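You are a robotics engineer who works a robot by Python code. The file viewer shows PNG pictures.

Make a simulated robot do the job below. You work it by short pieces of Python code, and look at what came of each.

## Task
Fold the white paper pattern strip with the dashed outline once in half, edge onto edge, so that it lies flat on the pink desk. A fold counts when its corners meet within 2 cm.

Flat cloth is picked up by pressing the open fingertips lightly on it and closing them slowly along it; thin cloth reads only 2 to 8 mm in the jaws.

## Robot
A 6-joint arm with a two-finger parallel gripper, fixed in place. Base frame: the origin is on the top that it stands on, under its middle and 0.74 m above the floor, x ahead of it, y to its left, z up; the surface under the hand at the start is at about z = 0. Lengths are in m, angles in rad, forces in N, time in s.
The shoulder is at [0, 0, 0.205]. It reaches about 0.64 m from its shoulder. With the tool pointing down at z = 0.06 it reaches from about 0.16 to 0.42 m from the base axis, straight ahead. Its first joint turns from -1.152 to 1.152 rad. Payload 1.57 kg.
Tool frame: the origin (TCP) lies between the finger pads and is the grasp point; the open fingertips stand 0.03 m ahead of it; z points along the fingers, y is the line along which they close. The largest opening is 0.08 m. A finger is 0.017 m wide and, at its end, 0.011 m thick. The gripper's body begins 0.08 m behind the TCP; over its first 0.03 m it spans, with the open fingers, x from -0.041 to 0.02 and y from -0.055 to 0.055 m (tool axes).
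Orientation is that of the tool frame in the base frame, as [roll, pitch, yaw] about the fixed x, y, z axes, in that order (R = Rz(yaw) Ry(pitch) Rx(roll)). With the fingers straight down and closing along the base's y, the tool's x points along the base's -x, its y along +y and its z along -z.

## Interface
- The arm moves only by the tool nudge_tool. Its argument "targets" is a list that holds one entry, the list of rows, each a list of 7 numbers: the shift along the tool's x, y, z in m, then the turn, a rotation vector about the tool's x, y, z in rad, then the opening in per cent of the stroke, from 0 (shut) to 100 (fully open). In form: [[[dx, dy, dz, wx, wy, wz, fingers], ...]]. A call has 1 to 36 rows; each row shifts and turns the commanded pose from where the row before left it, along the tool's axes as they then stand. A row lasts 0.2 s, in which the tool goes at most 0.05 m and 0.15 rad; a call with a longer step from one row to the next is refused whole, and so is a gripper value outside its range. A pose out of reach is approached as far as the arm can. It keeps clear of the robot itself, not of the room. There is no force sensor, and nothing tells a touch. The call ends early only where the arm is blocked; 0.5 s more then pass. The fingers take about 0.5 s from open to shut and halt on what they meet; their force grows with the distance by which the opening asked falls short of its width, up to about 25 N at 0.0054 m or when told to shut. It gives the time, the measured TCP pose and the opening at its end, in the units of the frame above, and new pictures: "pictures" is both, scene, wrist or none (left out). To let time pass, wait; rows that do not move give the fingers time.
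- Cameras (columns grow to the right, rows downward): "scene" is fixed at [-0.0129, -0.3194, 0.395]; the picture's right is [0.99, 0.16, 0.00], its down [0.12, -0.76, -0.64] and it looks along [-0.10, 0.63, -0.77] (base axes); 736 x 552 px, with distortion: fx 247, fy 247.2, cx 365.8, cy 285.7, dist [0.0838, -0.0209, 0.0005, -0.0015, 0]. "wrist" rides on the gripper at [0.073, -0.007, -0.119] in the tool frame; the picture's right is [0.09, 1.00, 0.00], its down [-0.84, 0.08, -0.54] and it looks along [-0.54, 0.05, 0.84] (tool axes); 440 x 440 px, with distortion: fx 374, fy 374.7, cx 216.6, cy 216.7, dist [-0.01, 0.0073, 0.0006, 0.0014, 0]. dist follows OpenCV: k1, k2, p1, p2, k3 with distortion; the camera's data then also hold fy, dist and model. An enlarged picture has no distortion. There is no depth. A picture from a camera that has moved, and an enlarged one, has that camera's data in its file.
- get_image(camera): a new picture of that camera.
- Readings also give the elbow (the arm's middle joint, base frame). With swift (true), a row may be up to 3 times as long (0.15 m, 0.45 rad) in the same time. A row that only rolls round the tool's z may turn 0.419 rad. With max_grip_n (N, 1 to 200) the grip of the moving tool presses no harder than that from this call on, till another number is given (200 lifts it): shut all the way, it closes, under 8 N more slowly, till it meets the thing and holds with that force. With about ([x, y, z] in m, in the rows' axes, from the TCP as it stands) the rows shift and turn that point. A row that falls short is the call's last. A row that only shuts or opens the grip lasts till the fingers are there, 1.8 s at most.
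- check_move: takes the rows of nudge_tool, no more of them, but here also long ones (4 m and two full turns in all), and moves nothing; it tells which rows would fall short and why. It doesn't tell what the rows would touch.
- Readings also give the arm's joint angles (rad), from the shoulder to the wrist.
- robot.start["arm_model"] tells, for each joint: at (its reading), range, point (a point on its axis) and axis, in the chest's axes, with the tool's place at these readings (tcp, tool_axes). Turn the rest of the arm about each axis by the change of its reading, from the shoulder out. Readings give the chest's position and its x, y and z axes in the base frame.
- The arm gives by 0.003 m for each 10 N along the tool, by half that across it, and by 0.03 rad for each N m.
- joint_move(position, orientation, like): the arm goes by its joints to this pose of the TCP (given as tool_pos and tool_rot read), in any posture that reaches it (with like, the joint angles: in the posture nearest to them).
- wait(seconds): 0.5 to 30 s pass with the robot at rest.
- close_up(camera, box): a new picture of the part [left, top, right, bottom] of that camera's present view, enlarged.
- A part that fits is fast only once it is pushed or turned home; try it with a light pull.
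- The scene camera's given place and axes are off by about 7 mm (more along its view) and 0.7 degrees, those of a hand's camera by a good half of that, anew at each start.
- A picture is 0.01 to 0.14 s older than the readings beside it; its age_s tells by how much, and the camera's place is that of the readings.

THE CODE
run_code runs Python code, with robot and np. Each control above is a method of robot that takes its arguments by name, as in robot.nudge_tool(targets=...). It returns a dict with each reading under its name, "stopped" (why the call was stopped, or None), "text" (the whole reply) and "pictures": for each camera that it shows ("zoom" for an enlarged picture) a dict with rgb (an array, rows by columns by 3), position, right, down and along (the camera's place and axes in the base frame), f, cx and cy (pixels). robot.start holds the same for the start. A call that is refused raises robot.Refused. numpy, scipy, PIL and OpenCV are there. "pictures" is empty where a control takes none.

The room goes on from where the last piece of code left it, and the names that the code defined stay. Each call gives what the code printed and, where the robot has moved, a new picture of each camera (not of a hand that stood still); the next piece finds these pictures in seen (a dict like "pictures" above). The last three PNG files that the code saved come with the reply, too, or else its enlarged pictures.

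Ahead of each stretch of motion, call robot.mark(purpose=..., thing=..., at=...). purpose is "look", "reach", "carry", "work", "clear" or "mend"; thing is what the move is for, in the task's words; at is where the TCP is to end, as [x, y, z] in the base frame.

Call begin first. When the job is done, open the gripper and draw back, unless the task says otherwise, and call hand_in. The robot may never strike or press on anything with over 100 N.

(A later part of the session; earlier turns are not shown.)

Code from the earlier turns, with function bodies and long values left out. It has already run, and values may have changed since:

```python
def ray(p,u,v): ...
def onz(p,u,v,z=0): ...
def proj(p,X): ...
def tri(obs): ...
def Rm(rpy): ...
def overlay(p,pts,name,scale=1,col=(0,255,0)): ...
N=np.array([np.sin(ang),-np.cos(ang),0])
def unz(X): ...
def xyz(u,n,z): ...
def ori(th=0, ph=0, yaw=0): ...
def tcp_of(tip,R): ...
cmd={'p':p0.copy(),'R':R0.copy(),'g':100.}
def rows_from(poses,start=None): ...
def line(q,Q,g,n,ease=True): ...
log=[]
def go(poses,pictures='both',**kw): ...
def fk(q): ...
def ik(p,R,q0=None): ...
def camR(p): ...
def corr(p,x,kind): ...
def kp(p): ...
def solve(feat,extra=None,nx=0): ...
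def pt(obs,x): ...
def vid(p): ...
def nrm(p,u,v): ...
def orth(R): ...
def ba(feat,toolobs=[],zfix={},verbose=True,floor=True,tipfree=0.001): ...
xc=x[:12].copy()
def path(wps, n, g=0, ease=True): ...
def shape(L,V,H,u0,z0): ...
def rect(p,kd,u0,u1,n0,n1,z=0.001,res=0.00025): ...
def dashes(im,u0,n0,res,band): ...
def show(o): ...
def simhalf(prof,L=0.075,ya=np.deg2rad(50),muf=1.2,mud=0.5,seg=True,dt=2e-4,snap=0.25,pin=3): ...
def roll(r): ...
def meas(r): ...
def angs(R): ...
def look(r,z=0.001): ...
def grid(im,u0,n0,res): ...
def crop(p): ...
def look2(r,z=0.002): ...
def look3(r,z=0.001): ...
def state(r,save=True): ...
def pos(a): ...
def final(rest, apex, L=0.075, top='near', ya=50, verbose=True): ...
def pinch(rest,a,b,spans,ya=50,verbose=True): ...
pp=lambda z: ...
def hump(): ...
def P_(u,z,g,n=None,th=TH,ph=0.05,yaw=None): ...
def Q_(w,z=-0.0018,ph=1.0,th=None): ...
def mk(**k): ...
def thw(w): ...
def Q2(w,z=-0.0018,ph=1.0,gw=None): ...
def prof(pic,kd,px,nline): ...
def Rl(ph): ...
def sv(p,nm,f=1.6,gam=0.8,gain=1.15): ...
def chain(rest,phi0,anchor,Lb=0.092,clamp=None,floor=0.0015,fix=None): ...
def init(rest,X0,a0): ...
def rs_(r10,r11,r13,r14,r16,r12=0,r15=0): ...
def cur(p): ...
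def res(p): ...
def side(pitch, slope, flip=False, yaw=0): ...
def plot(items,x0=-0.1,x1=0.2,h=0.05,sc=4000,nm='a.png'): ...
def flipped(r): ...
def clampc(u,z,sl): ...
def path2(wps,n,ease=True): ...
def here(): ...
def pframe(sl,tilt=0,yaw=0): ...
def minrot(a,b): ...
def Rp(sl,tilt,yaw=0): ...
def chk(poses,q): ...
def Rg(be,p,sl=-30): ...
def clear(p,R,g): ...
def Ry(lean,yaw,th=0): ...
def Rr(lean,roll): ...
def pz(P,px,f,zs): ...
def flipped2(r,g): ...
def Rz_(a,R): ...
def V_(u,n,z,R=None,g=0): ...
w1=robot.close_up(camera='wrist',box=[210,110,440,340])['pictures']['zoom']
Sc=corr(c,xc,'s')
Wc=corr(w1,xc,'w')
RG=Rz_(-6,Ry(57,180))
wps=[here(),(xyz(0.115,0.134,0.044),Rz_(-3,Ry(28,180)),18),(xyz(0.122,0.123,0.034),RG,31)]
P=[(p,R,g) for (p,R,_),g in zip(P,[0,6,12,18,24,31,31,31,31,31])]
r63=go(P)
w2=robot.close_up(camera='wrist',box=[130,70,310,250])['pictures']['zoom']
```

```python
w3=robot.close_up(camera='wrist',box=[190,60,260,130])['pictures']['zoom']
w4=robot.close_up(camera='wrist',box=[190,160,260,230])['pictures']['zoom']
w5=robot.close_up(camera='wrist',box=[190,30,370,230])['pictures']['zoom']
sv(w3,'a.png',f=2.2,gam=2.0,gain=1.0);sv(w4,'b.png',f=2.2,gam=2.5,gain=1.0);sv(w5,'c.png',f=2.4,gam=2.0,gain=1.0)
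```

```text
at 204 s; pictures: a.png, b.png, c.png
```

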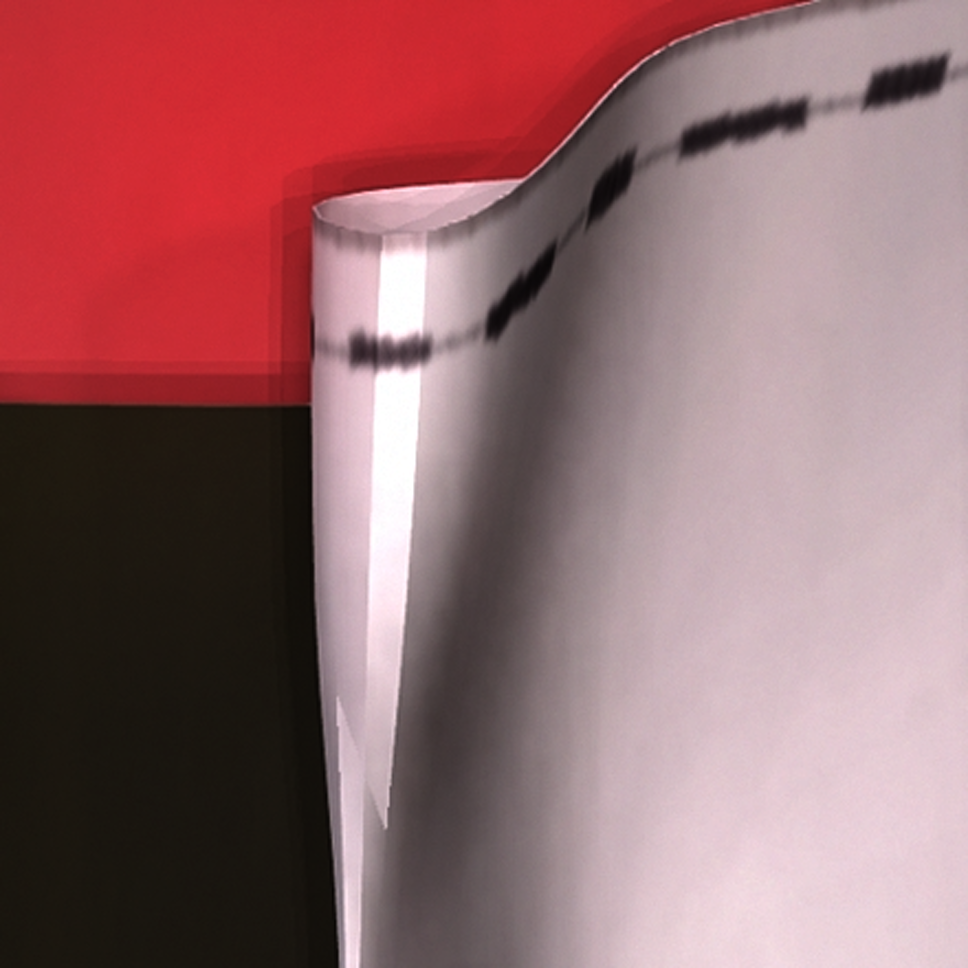

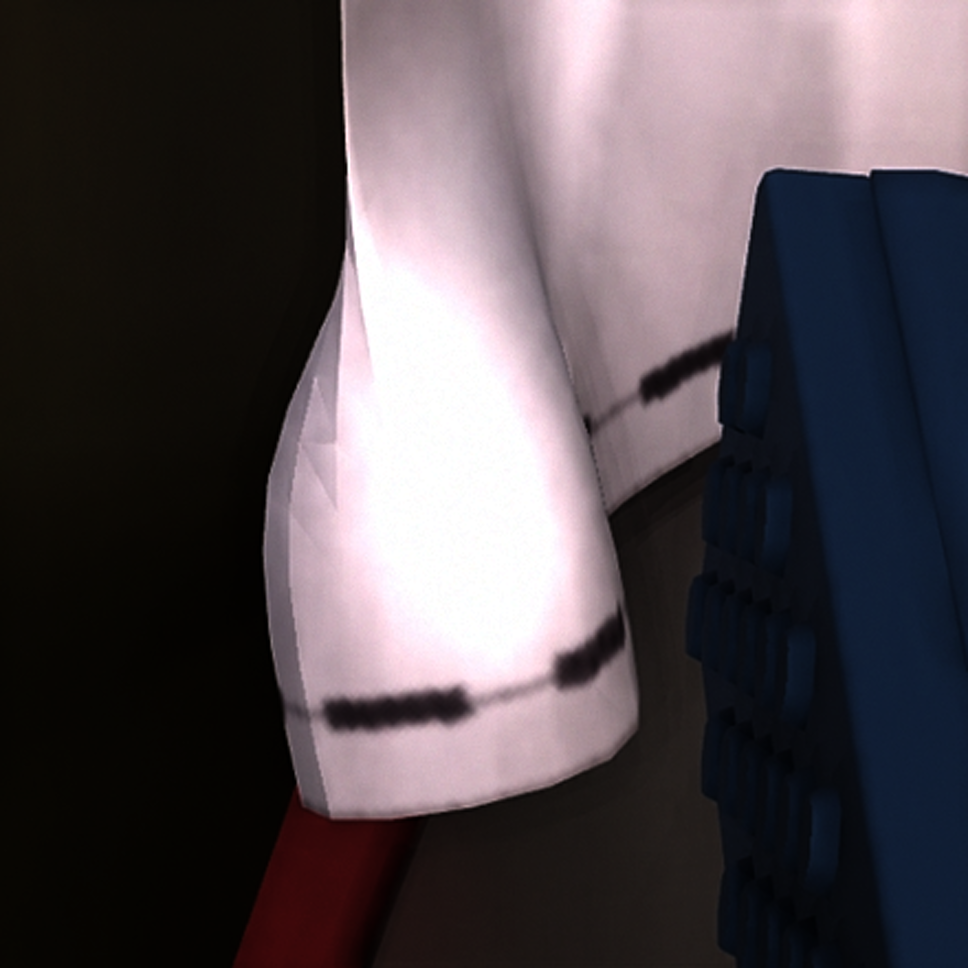

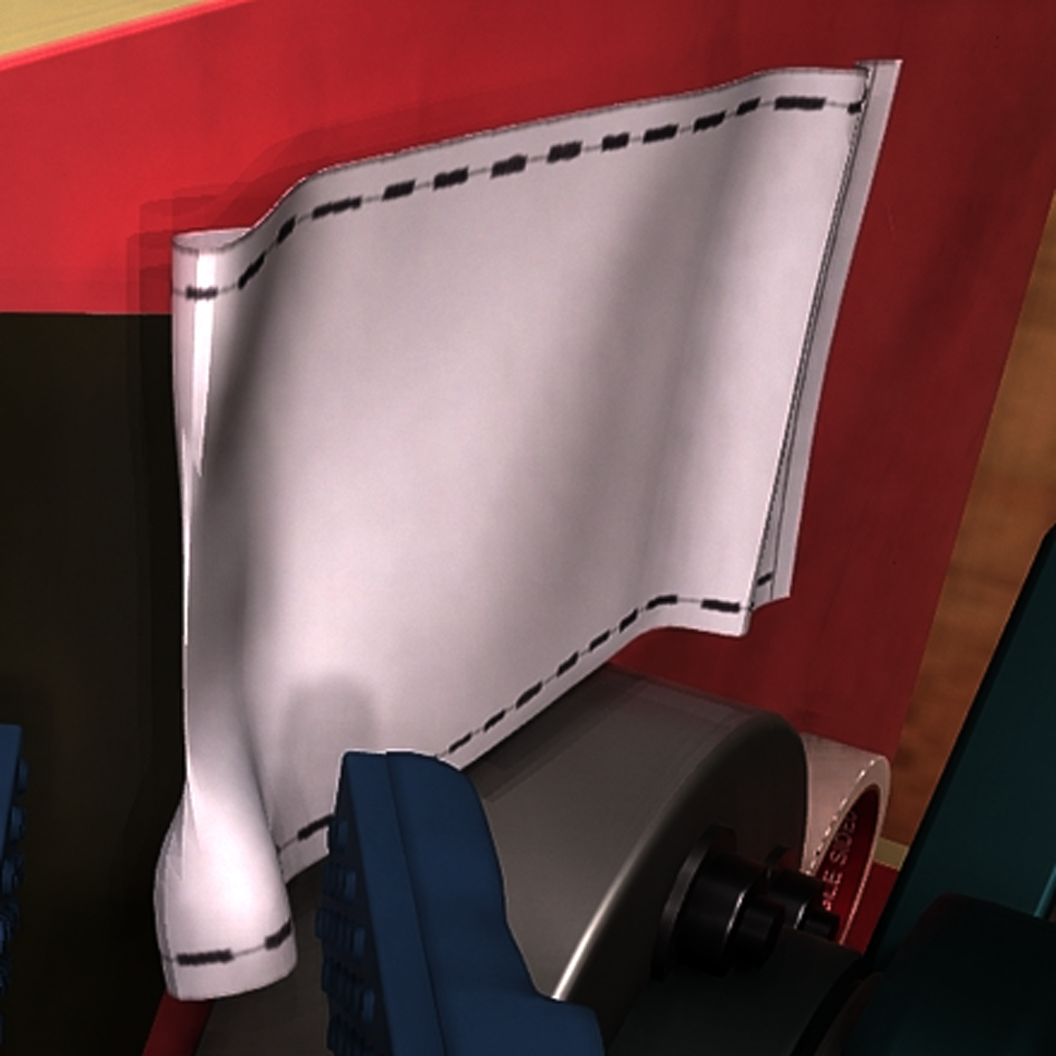

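```python
names=[k for k,v in globals().items() if isinstance(v,dict) and 'rgb' in v]
print([(k,globals()[k]['rgb'].shape[:2],round(globals()[k]['f'])) for k in names])
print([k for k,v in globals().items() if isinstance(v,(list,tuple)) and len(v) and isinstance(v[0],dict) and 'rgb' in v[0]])
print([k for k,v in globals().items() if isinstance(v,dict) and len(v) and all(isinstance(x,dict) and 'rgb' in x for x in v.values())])
print(len(log),[(i,l['time_s'],list(l['pictures'])) for i,l in enumerate(log)][:14])
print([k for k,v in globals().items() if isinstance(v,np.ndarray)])
```

```text
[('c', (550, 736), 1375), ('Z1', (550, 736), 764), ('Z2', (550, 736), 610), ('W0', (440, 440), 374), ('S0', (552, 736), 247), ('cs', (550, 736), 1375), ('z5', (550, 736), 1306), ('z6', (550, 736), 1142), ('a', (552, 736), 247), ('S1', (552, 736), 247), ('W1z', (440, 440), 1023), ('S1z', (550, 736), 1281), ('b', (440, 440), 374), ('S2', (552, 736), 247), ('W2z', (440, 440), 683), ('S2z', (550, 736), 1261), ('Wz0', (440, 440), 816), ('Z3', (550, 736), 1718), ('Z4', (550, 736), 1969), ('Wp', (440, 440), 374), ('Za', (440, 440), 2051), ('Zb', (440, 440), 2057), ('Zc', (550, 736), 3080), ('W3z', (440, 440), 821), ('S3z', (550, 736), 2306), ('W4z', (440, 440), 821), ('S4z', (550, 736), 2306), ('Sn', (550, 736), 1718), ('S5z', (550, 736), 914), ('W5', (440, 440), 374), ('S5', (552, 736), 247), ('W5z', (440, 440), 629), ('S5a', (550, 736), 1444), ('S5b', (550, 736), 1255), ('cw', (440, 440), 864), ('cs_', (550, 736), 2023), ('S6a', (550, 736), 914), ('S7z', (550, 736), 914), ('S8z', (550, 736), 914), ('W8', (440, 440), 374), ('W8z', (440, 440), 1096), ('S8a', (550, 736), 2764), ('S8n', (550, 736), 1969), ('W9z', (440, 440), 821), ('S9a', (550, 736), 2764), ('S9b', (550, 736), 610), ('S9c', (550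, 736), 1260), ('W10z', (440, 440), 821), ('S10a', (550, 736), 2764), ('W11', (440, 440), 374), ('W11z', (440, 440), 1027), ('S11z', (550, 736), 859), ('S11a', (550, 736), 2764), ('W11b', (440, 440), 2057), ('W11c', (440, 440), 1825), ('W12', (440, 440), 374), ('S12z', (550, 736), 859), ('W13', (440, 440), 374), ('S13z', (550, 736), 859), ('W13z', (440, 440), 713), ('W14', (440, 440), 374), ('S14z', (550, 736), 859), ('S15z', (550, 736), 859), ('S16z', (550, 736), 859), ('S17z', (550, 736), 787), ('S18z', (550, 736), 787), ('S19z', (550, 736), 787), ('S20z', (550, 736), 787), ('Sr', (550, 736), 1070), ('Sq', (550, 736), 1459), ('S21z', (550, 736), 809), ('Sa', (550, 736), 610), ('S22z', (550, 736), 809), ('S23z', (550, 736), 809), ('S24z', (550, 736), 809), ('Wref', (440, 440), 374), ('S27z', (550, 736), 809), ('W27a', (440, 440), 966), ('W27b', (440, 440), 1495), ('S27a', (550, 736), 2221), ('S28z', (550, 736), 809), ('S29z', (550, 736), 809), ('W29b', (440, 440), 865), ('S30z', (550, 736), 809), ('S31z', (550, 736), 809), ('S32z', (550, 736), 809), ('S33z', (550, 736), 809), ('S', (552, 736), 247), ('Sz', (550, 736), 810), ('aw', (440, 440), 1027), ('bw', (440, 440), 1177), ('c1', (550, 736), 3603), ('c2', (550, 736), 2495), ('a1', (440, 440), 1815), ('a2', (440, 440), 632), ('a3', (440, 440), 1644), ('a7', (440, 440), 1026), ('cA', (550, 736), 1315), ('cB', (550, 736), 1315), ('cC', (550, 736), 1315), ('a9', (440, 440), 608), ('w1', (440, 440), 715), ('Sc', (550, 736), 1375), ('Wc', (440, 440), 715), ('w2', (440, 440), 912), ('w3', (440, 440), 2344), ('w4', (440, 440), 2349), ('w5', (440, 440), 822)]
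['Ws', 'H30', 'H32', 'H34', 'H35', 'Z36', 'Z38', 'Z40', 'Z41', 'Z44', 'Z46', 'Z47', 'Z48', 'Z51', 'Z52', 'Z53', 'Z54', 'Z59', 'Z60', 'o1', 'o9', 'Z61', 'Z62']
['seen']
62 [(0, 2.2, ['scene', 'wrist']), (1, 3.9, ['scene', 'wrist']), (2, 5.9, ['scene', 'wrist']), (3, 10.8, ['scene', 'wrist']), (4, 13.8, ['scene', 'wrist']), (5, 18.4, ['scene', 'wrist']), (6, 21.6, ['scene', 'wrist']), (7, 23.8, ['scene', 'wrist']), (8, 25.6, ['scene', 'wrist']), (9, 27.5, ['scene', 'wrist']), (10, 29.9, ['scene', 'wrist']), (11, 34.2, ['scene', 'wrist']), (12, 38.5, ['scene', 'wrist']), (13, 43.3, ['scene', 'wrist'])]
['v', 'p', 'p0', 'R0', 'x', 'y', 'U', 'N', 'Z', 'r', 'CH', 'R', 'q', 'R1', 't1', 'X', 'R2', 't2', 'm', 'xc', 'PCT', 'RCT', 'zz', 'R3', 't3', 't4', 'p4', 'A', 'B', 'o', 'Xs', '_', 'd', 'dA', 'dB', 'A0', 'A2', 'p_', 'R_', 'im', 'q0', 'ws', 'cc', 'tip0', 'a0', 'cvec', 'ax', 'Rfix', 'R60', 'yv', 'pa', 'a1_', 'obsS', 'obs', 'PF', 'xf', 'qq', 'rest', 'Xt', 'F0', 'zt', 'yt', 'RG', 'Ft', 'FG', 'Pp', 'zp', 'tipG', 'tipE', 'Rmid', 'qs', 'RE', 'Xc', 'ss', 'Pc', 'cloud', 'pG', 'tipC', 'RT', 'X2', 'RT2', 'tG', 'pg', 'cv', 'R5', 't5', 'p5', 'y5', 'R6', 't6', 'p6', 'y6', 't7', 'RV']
at 204 s; pictures: none, as the robot has not moved
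```

```python
W5c=corr(w5,xc,'w')
Pn={15:((1185,428),(250,272)),14:((1134,480),(287,229)),13:((1092,514),(337,208)),12:((1054,541),(398,190)),11:((1016,567),(450,178)),10:((974,595),(508,165)),9:((935,624),(564,152)),8:((895,649),(615,142)),7:((853,675),(660,133)),6:((800,712),(709,121)),5:((748,752),(748,106)),4:((702,776),(800,103)),0:((568,890),(902,60))}
Mn={15:((917,103),(280,937)),13:((814,180),(315,829)),10:((693,248),(460,742)),9:((654,270),(494,721)),8:((616,293),(528,696)),7:((574,320),(567,666)),6:((521,354),(599,643)),5:((476,382),(629,619)),4:((428,410),(662,601)),2.5:((360,392),(745,634)),1:((286,466),(765,580)),0:((237,457),(791,597))}
res={}
for nm,Dd in (('P',Pn),('M',Mn)):
    for k,(ps,pw) in Dd.items():
        X,e=tri([(Sc,ps[0]/2,ps[1]/2),(W5c,pw[0]/2.4,pw[1]/2.4)]);res[nm,k]=unz(X);print(nm,k,unz(X).round(4),np.round(e[0]*1000,1))
X,e=tri([(Sc,1235/2,420/2),(W5c,190/2.4,250/2.4)]);print('foldP',unz(X).round(4),e)
X,e=tri([(Sc,920/2,73/2),(W5c,296/2.4,972/2.4)]);print('foldM',unz(X).round(4),e)
print(pz(W5c,(168,995),2.4,[0.002,0.005,0.008,0.012]))
print(pz(W5c,(186,650),2.4,[0.008,0.012,0.016]),pz(Sc,(1060,252),2,[0.008,0.012,0.016]))
```

```text
P 15 [0.0775 0.1543 0.015 ] 0.7
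P 14 [0.0654 0.1549 0.0116] 0.8
P 13 [0.055  0.1547 0.0112] 0.9
P 12 [0.0449 0.1545 0.0128] 0.8
P 11 [0.0354 0.1541 0.014 ] 0.8
P 10 [0.0249 0.1537 0.0159] 0.9
P 9 [0.0146 0.1536 0.018 ] 1.0
P 8 [0.0049 0.1531 0.0201] 0.9
P 7 [-0.0047  0.1526  0.0219] 0.9
P 6 [-0.0166  0.1521  0.0235] 1.0
P 5 [-0.0281  0.152   0.0243] 1.0
P 4 [-0.0382  0.1511  0.0278] 1.0
P 0 [-0.068   0.1523  0.0318] 1.1
M 15 [0.0855 0.088  0.0278] 0.8
M 13 [0.0641 0.0867 0.0199] 0.1
M 10 [0.0338 0.0856 0.0235] 0.1
M 9 [0.025  0.0849 0.024 ] 0.0
M 8 [0.016  0.0847 0.0247] 0.1
M 7 [0.0058 0.0849 0.0256] 0.3
M 6 [-0.0055  0.0841  0.0254] 0.0
M 5 [-0.0154  0.0838  0.0257] 0.1
M 4 [-0.0257  0.0832  0.0266] 0.2
M 2.5 [-0.0369  0.0772  0.0364] 1.1
M 1 [-0.0534  0.0789  0.033 ] 1.1
M 0 [-0.0598  0.0744  0.036 ] 1.1
foldP [0.0863 0.1581 0.0139] [np.float64(0.000690420917615702), np.float64(0.0006904209176157024)]
foldM [0.0876 0.0857 0.0314] [np.float64(0.0003999845012201267), np.float64(0.0003999845012200979)]
[array([0.067 , 0.0559, 0.002 ]), array([0.0716, 0.0601, 0.005 ]), array([0.0763, 0.0644, 0.008 ]), array([0.0825, 0.0701, 0.012 ])]
[array([0.0751, 0.111 , 0.008 ]), array([0.0814, 0.1149, 0.012 ]), array([0.0876, 0.1188, 0.016 ])] [array([0.0959, 0.1185, 0.008 ]), array([0.0924, 0.1196, 0.012 ]), array([0.0889, 0.1206, 0.016 ])]
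at 204 s; pictures: none, as the robot has not moved
```

```python
W4c=corr(w4,xc,'w')
def pn(P,px,f,n0):
    o,d=ray(P,px[0]/f,px[1]/f);return unz(o+d*(n0-o@N)/(d@N)).round(4)
for n0 in (0.081,0.083):
    print(n0,[tuple(pn(W4c,px,2.2,n0)[[0,2]]) for px in [(300,795),(330,817),(390,817),(470,805),(545,783),(610,757),(638,725),(608,512),(720,440)]])
    print('  scene',[tuple(pn(Sc,px,2,n0)[[0,2]]) for px in [(920,73),(880,97),(840,125),(800,153),(740,186)]])
s6=robot.close_up(camera='scene',box=[435,272,485,312])['pictures']['zoom']
sv(s6,'a.png',f=1.6,gam=0.7,gain=1.1)
for lean in (15,20,25,30,35):
    R=Rz_(-4,Ry(lean,180));p=tcp_of(xyz(0.086,0.09,0.022),R)
    print(lean,ik(p,R,r63['joint angles']).round(2),robot.check_move(targets=[rows_from([(p,R,31)])])['text'][:150])
```

```text
0.081 [(np.float64(0.0938), np.float64(0.0192)), (np.float64(0.0943), np.float64(0.021)), (np.float64(0.0928), np.float64(0.0231)), (np.float64(0.0902), np.float64(0.0253)), (np.float64(0.087), np.float64(0.027)), (np.float64(0.0839), np.float64(0.0283)), (np.float64(0.0812), np.float64(0.0281)), (np.float64(0.0682), np.float64(0.0187)), (np.float64(0.0601), np.float64(0.0198))]
  scene [(np.float64(0.0997), np.float64(0.0177)), (np.float64(0.0882), np.float64(0.0193)), (np.float64(0.0776), np.float64(0.0193)), (np.float64(0.0672), np.float64(0.0193)), (np.float64(0.0507), np.float64(0.0228))]
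0.083 [(np.float64(0.096), np.float64(0.0206)), (np.float64(0.0965), np.float64(0.0224)), (np.float64(0.095), np.float64(0.0244)), (np.float64(0.0924), np.float64(0.0266)), (np.float64(0.0893), np.float64(0.0283)), (np.float64(0.0862), np.float64(0.0296)), (np.float64(0.0836), np.float64(0.0294)), (np.float64(0.0708), np.float64(0.0201)), (np.float64(0.0628), np.float64(0.0212))]
  scene [(np.float64(0.0948), np.float64(0.0231)), (np.float64(0.0834), np.float64(0.0247)), (np.float64(0.073), np.float64(0.0247)), (np.float64(0.0628), np.float64(0.0247)), (np.float64(0.0465), np.float64(0.0282))]
15 [-0.46  0.2   0.    2.52 -0.11  0.68 -1.74] every row is in reach
20 [-0.48  0.28  0.    2.44 -0.12  0.77 -1.71] every row is in reach
25 [-0.51  0.37 -0.    2.35 -0.12  0.86 -1.69] every row is in reach
30 [-0.52  0.46  0.    2.26 -0.12  0.94 -1.67] every row is in reach
35 [-0.54  0.55 -0.    2.17 -0.12  1.03 -1.66] every row is in reach
at 204 s; pictures: scene, wrist, a.png
```

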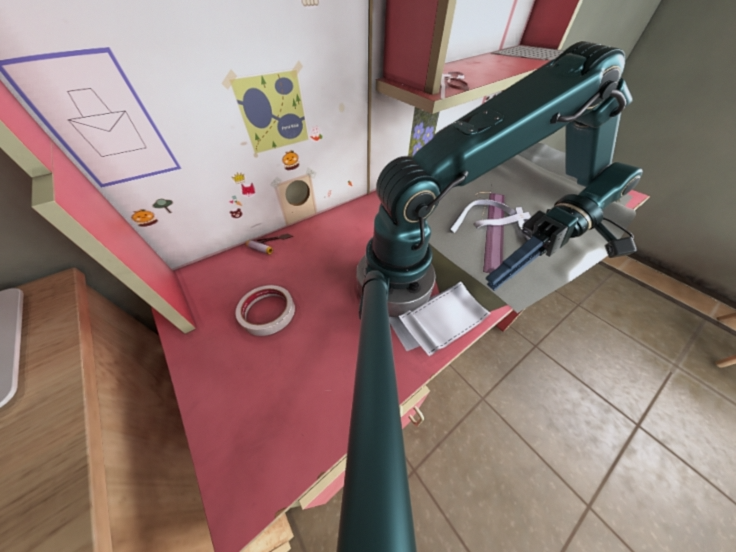

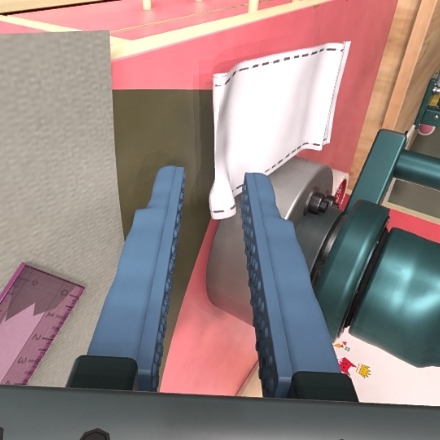

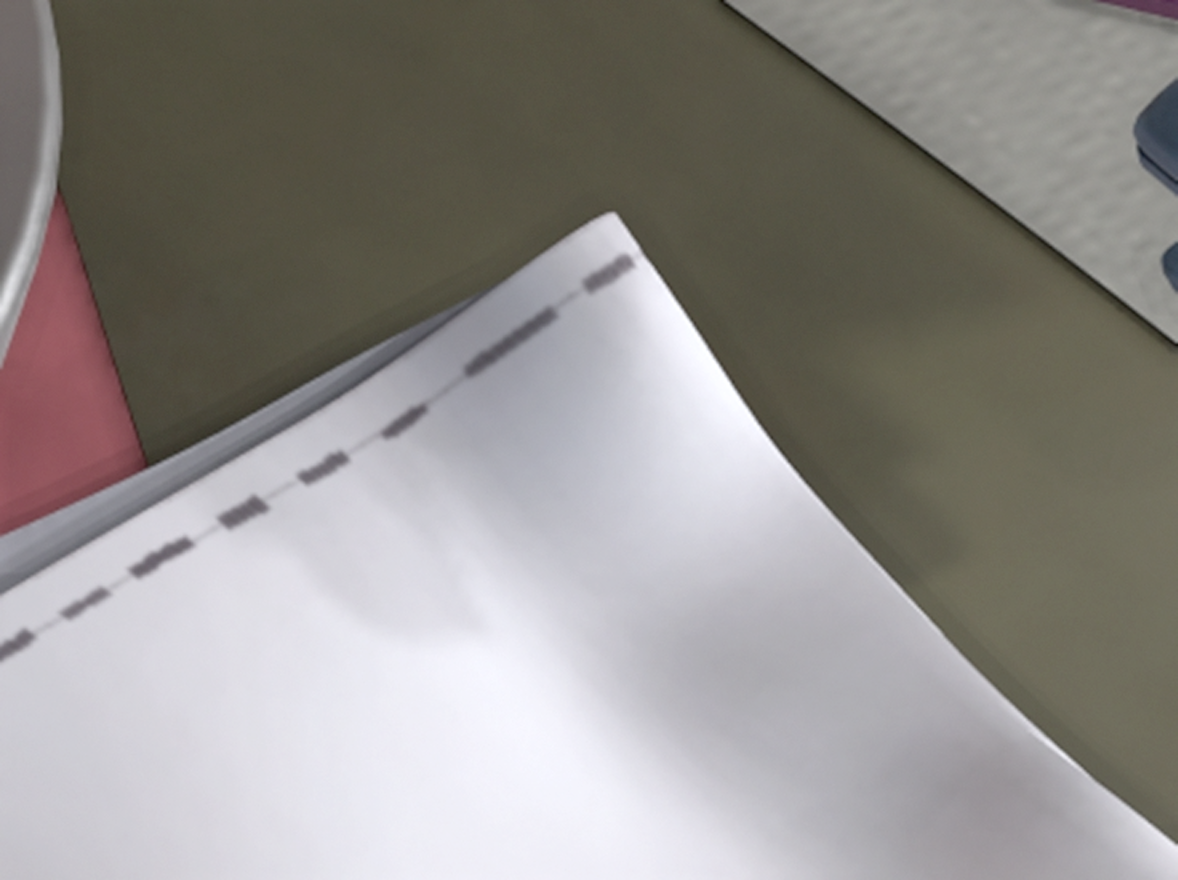

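```python
RP=Rz_(-5,Ry(16,180))
tipP=xyz(0.0885,0.0915,0.0135)
pre=tipP-0.018*RP[:,2]
wps=[here(),(xyz(0.108,0.104,0.040),Rz_(-5.5,Ry(36,180)),40),(pre,RP,40)]
P=path2(wps,9)
P=[(p,R,g) for (p,R,_),g in zip(P,[31,35,40,40,40,40,40,40,40])]
for p,R,g in P:
    t=p+0.03*R[:,2];h=g*0.0004
    print(unz(t+h*R[:,1]).round(4),unz(t-h*R[:,1]).round(4),unz(t-(h+0.011)*R[:,1]).round(4))
ck=robot.check_move(targets=[rows_from(P+[(tcp_of(tipP,RP),RP,40)])])['text'];print(ck)
```

```text
[0.1129 0.1192 0.0458] [0.1274 0.1207 0.0258] [0.1338 0.1214 0.0169]
[0.1086 0.115  0.0484] [0.1265 0.1168 0.027 ] [0.1335 0.1176 0.0185]
[0.1031 0.1102 0.0505] [0.1256 0.1125 0.0278] [0.1333 0.1133 0.02  ]
[0.0983 0.1056 0.0501] [0.1229 0.108  0.0297] [0.1313 0.1088 0.0226]
[0.0934 0.1013 0.0488] [0.1198 0.1038 0.0309] [0.1289 0.1047 0.0248]
[0.0886 0.0975 0.0461] [0.1166 0.1001 0.0309] [0.1262 0.101  0.0256]
[0.0843 0.0944 0.0423] [0.1135 0.0971 0.0296] [0.1236 0.098  0.0253]
[0.0807 0.0921 0.0384] [0.1108 0.0948 0.0279] [0.1212 0.0957 0.0243]
[0.0781 0.0906 0.0352] [0.1088 0.0933 0.0264] [0.1193 0.0942 0.0234]
every row is in reach
at 204 s; pictures: scene, wrist
```

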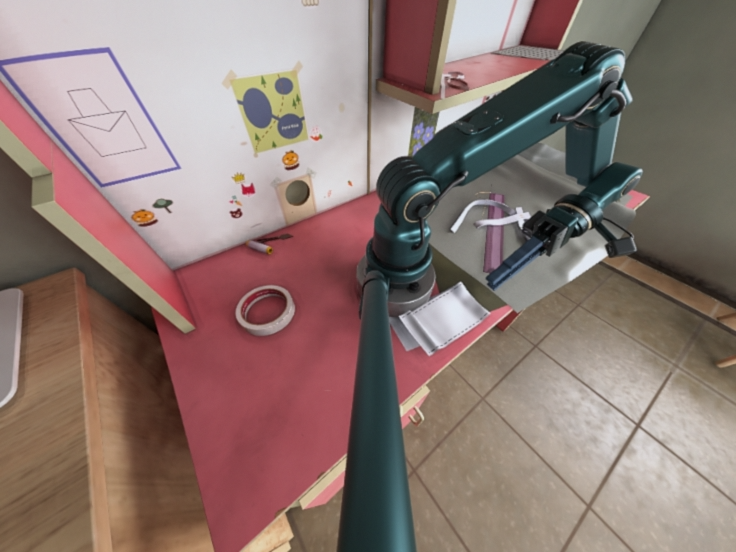

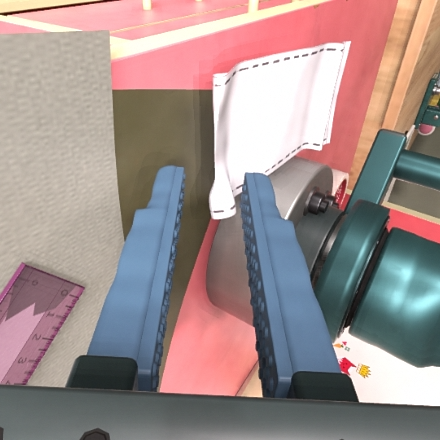

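```python
robot.mark(purpose='mend',thing='white paper pattern strip (pinch the inner end of the crease)',at=[float(x) for x in tcp_of(tipP,RP)])
r64=go(P)
def zz2(wb=[150,110,300,260],sb=[385,265,505,375],gam=1.8):
    w=robot.close_up(camera='wrist',box=wb)['pictures']['zoom'];s=robot.close_up(camera='scene',box=sb)['pictures']['zoom']
    sv(w,'a.png',f=2.4,gam=gam,gain=1.0);sv(s,'b.png',f=2,gam=0.85,gain=1.1);return w,s
Z64=zz2()
```

```text
t 206.6 stopped None w 0.0317 q [-0.454, 0.187, 0.0, 2.449, -0.093, 0.777, -1.742]
 tip unz [0.094  0.0918 0.0334] err [ 0.0004 -0.0001  0.0027] rot err [ 0.0037 -0.001   0.0034]
at 207 s; pictures: scene, wrist, a.png, b.png
```

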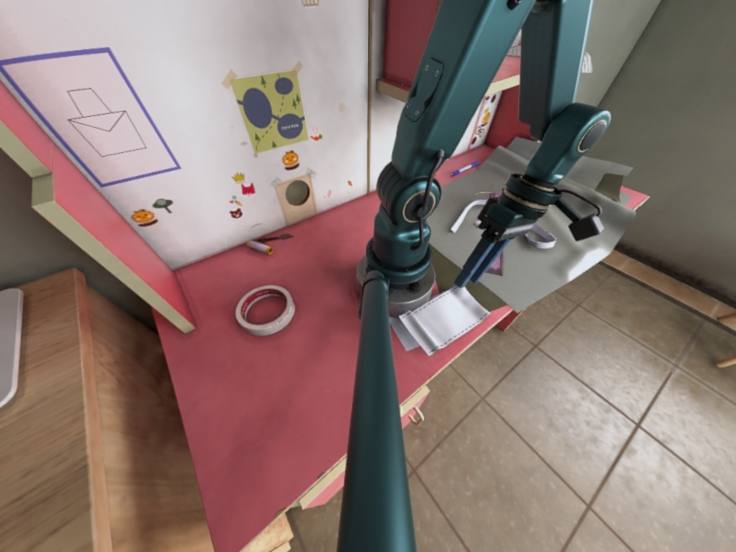

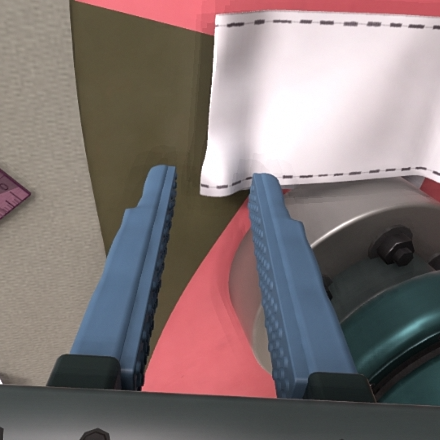

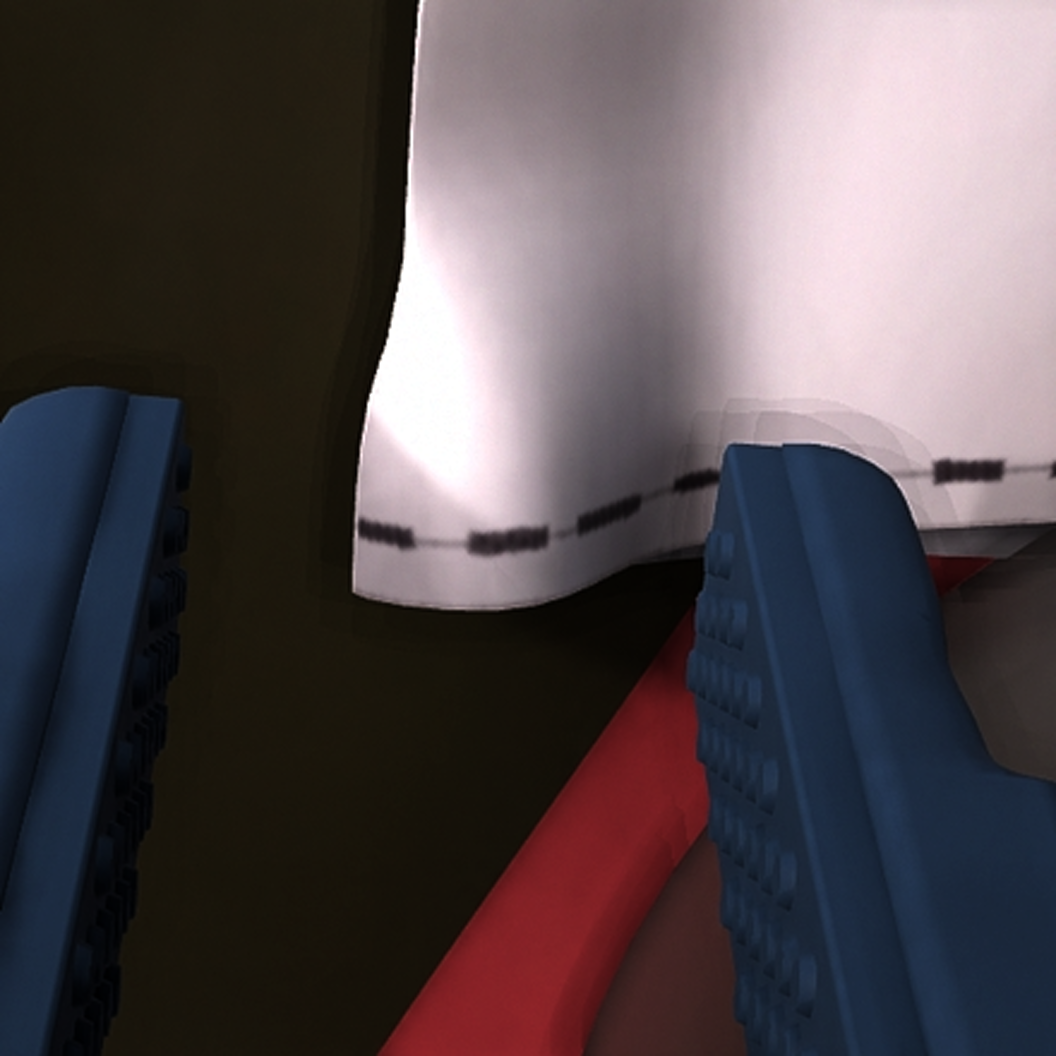

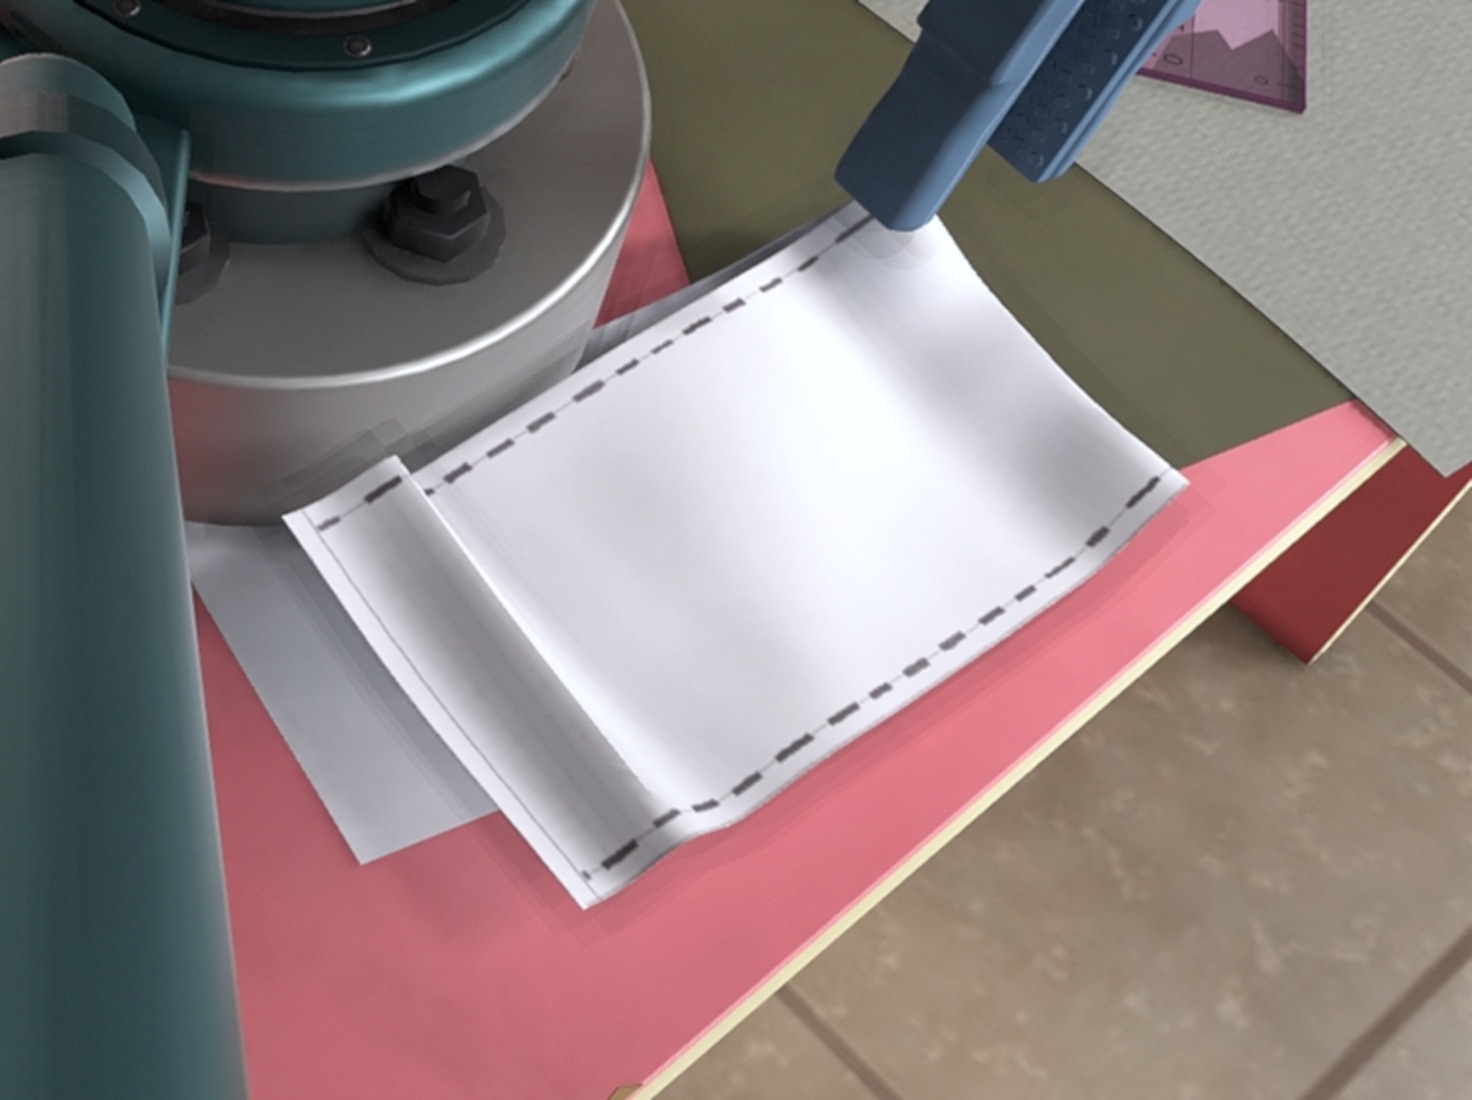

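```python
W64=corr(Z64[0],xc,'w');S64=corr(Z64[1],xc,'s')
for nm,pa,pb in [('16in',(412,537),(468,705)),('16out',(360,530),(335,712)),('15out',(470,542),(557,672)),('corner',(355,592),(345,818)),('13out',(677,486),(643,388))]:
    X,e=tri([(W64,pa[0]/2.4,pa[1]/2.4),(W4c,pb[0]/2.2,pb[1]/2.2)]);print(nm,unz(X).round(4),round(e[0]*1000,1))
for px in [(547,535),(580,522),(638,504),(677,486),(970,470)]:
    print(px,pn(W64,px,2.4,0.087),pn(W64,px,2.4,0.0885))
pm,Rm_=meas(r64);t=pm+0.03*Rm_[:,2]
print('tip',unz(t),unz(Rm_.T))
for s in (1,-1):
    X=t+s*0.01585*Rm_[:,1]+0.0085*Rm_[:,0];print(unz(X).round(4),proj(W64,X[None])*2.4,proj(S64,X[None])*2)
```

```text
16in [0.0908 0.0861 0.0253] 0.4
16out [0.0931 0.0846 0.0204] 0.7
15out [0.0874 0.0865 0.0275] 0.5
corner [0.0939 0.0803 0.0216] 0.5
13out [0.0699 0.0868 0.021 ] 2.3
(547, 535) [0.0829 0.087  0.0296] [0.0837 0.0885 0.0322]
(580, 522) [0.0803 0.087  0.0285] [0.0811 0.0885 0.0311]
(638, 504) [0.0757 0.087  0.0272] [0.0767 0.0885 0.0298]
(677, 486) [0.0724 0.087  0.0255] [0.0734 0.0885 0.0281]
(970, 470) [0.0521 0.087  0.0286] [0.0535 0.0885 0.0312]
tip [0.0923 0.0913 0.0333] [[-0.0907  0.9959 -0.0014]
 [-0.9582 -0.0869  0.2724]
 [-0.2712 -0.0261 -0.9622]]
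[0.0764 0.0984 0.0376] [[690.1167 420.918 ]] [[927.3337 214.381 ]]
[0.1067 0.1011 0.029 ] [[175.4231 378.3287]] [[1029.2259  177.4051]]
at 207 s; pictures: none, as the robot has not moved
```

```python
tipP=xyz(0.0885,0.0906,0.0121)
r65=go(path2([here(),(tipP,RP,40)],4))
Z65=zz2()
```

```text
t 207.8 stopped None w 0.0317 q [-0.452, 0.258, 0.0, 2.505, -0.108, 0.653, -1.723]
 tip unz [0.0864 0.0898 0.0154] err [-0.0021 -0.0008  0.0034] rot err [ 0.0017 -0.0013  0.0044]
at 208 s; pictures: scene, wrist, a.png, b.png
```

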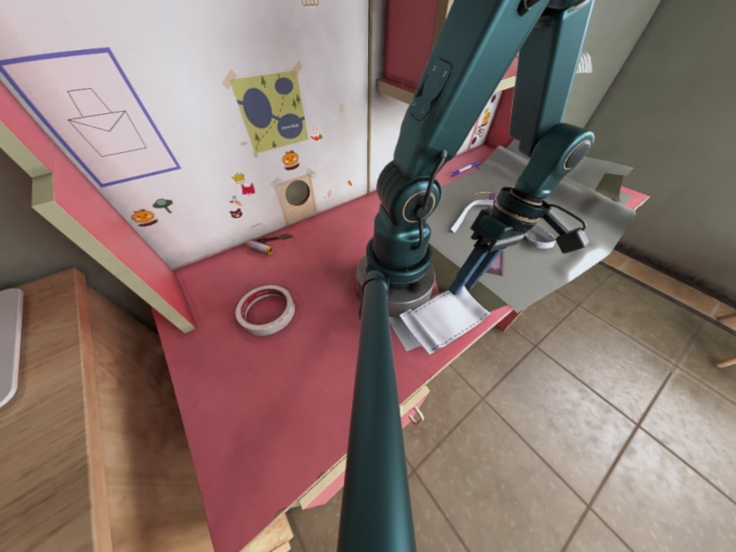

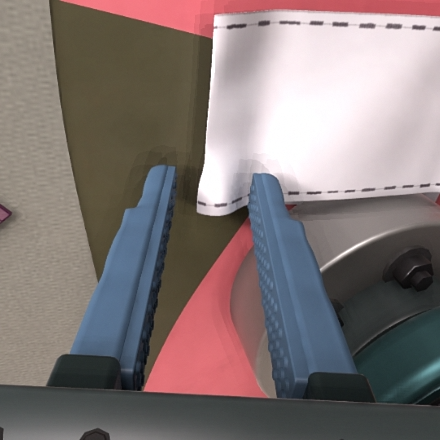

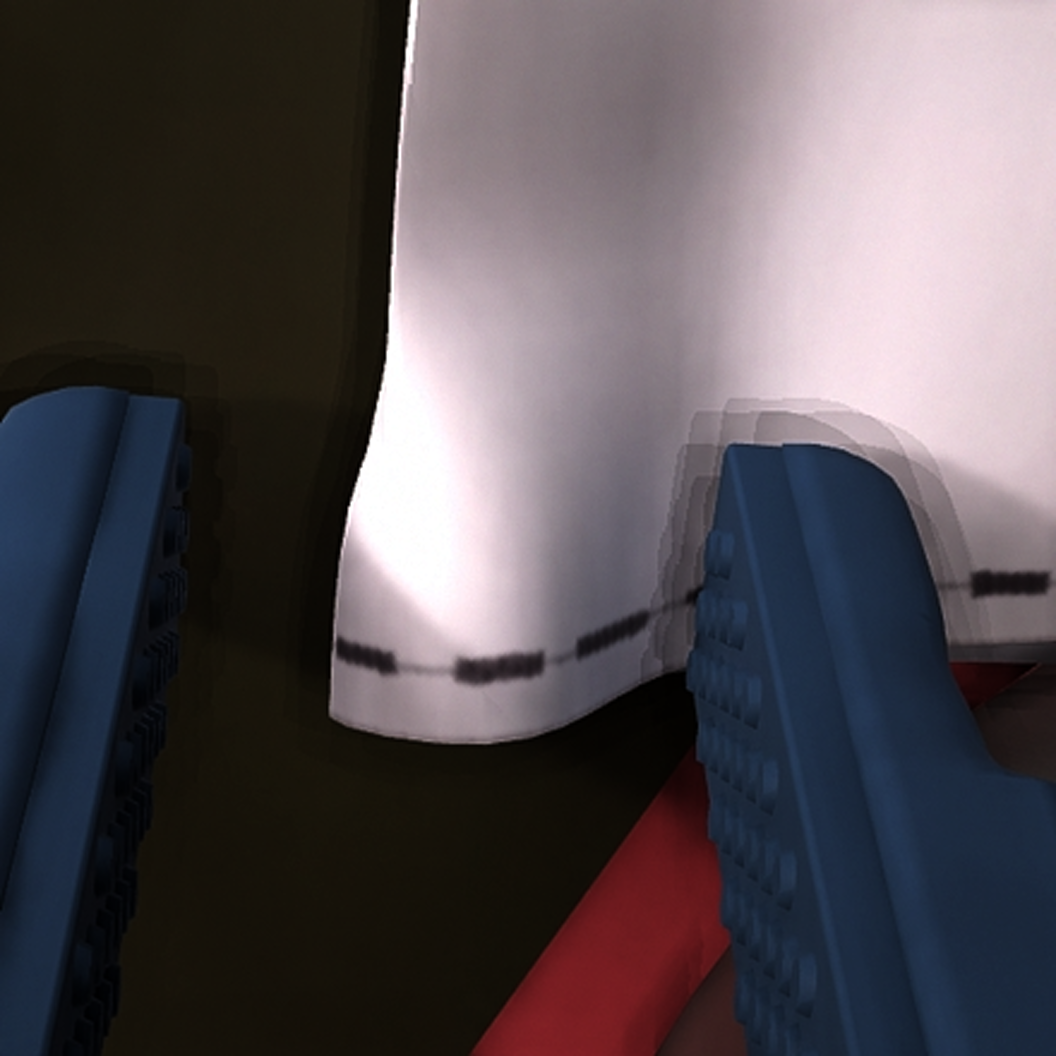

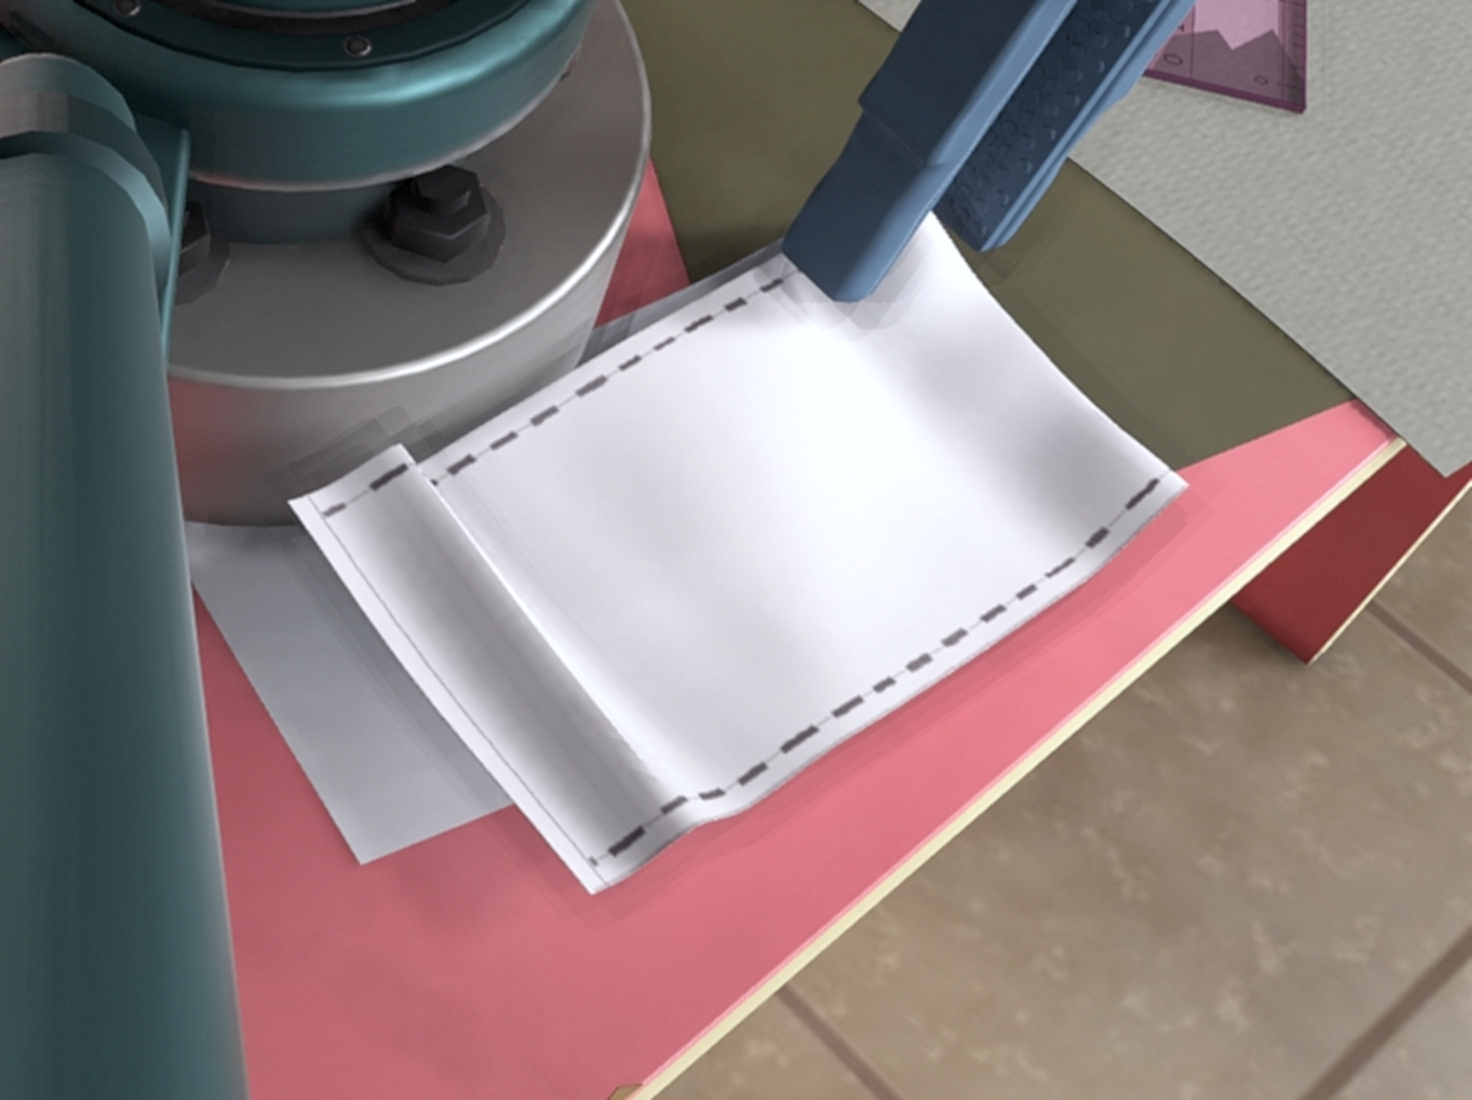

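```python
p,R=cmd['p'].copy(),cmd['R'].copy()
r66=go([(p,R,g) for g in (35,30,25,20,20)])
Z66=zz2()
```

```text
t 209.1 stopped None w 0.0158 q [-0.452, 0.258, 0.0, 2.506, -0.108, 0.651, -1.723]
 tip unz [0.0864 0.0898 0.0152] err [-0.0022 -0.0007  0.0032] rot err [ 0.0017 -0.0013  0.0044]
at 209 s; pictures: scene, wrist, a.png, b.png
```

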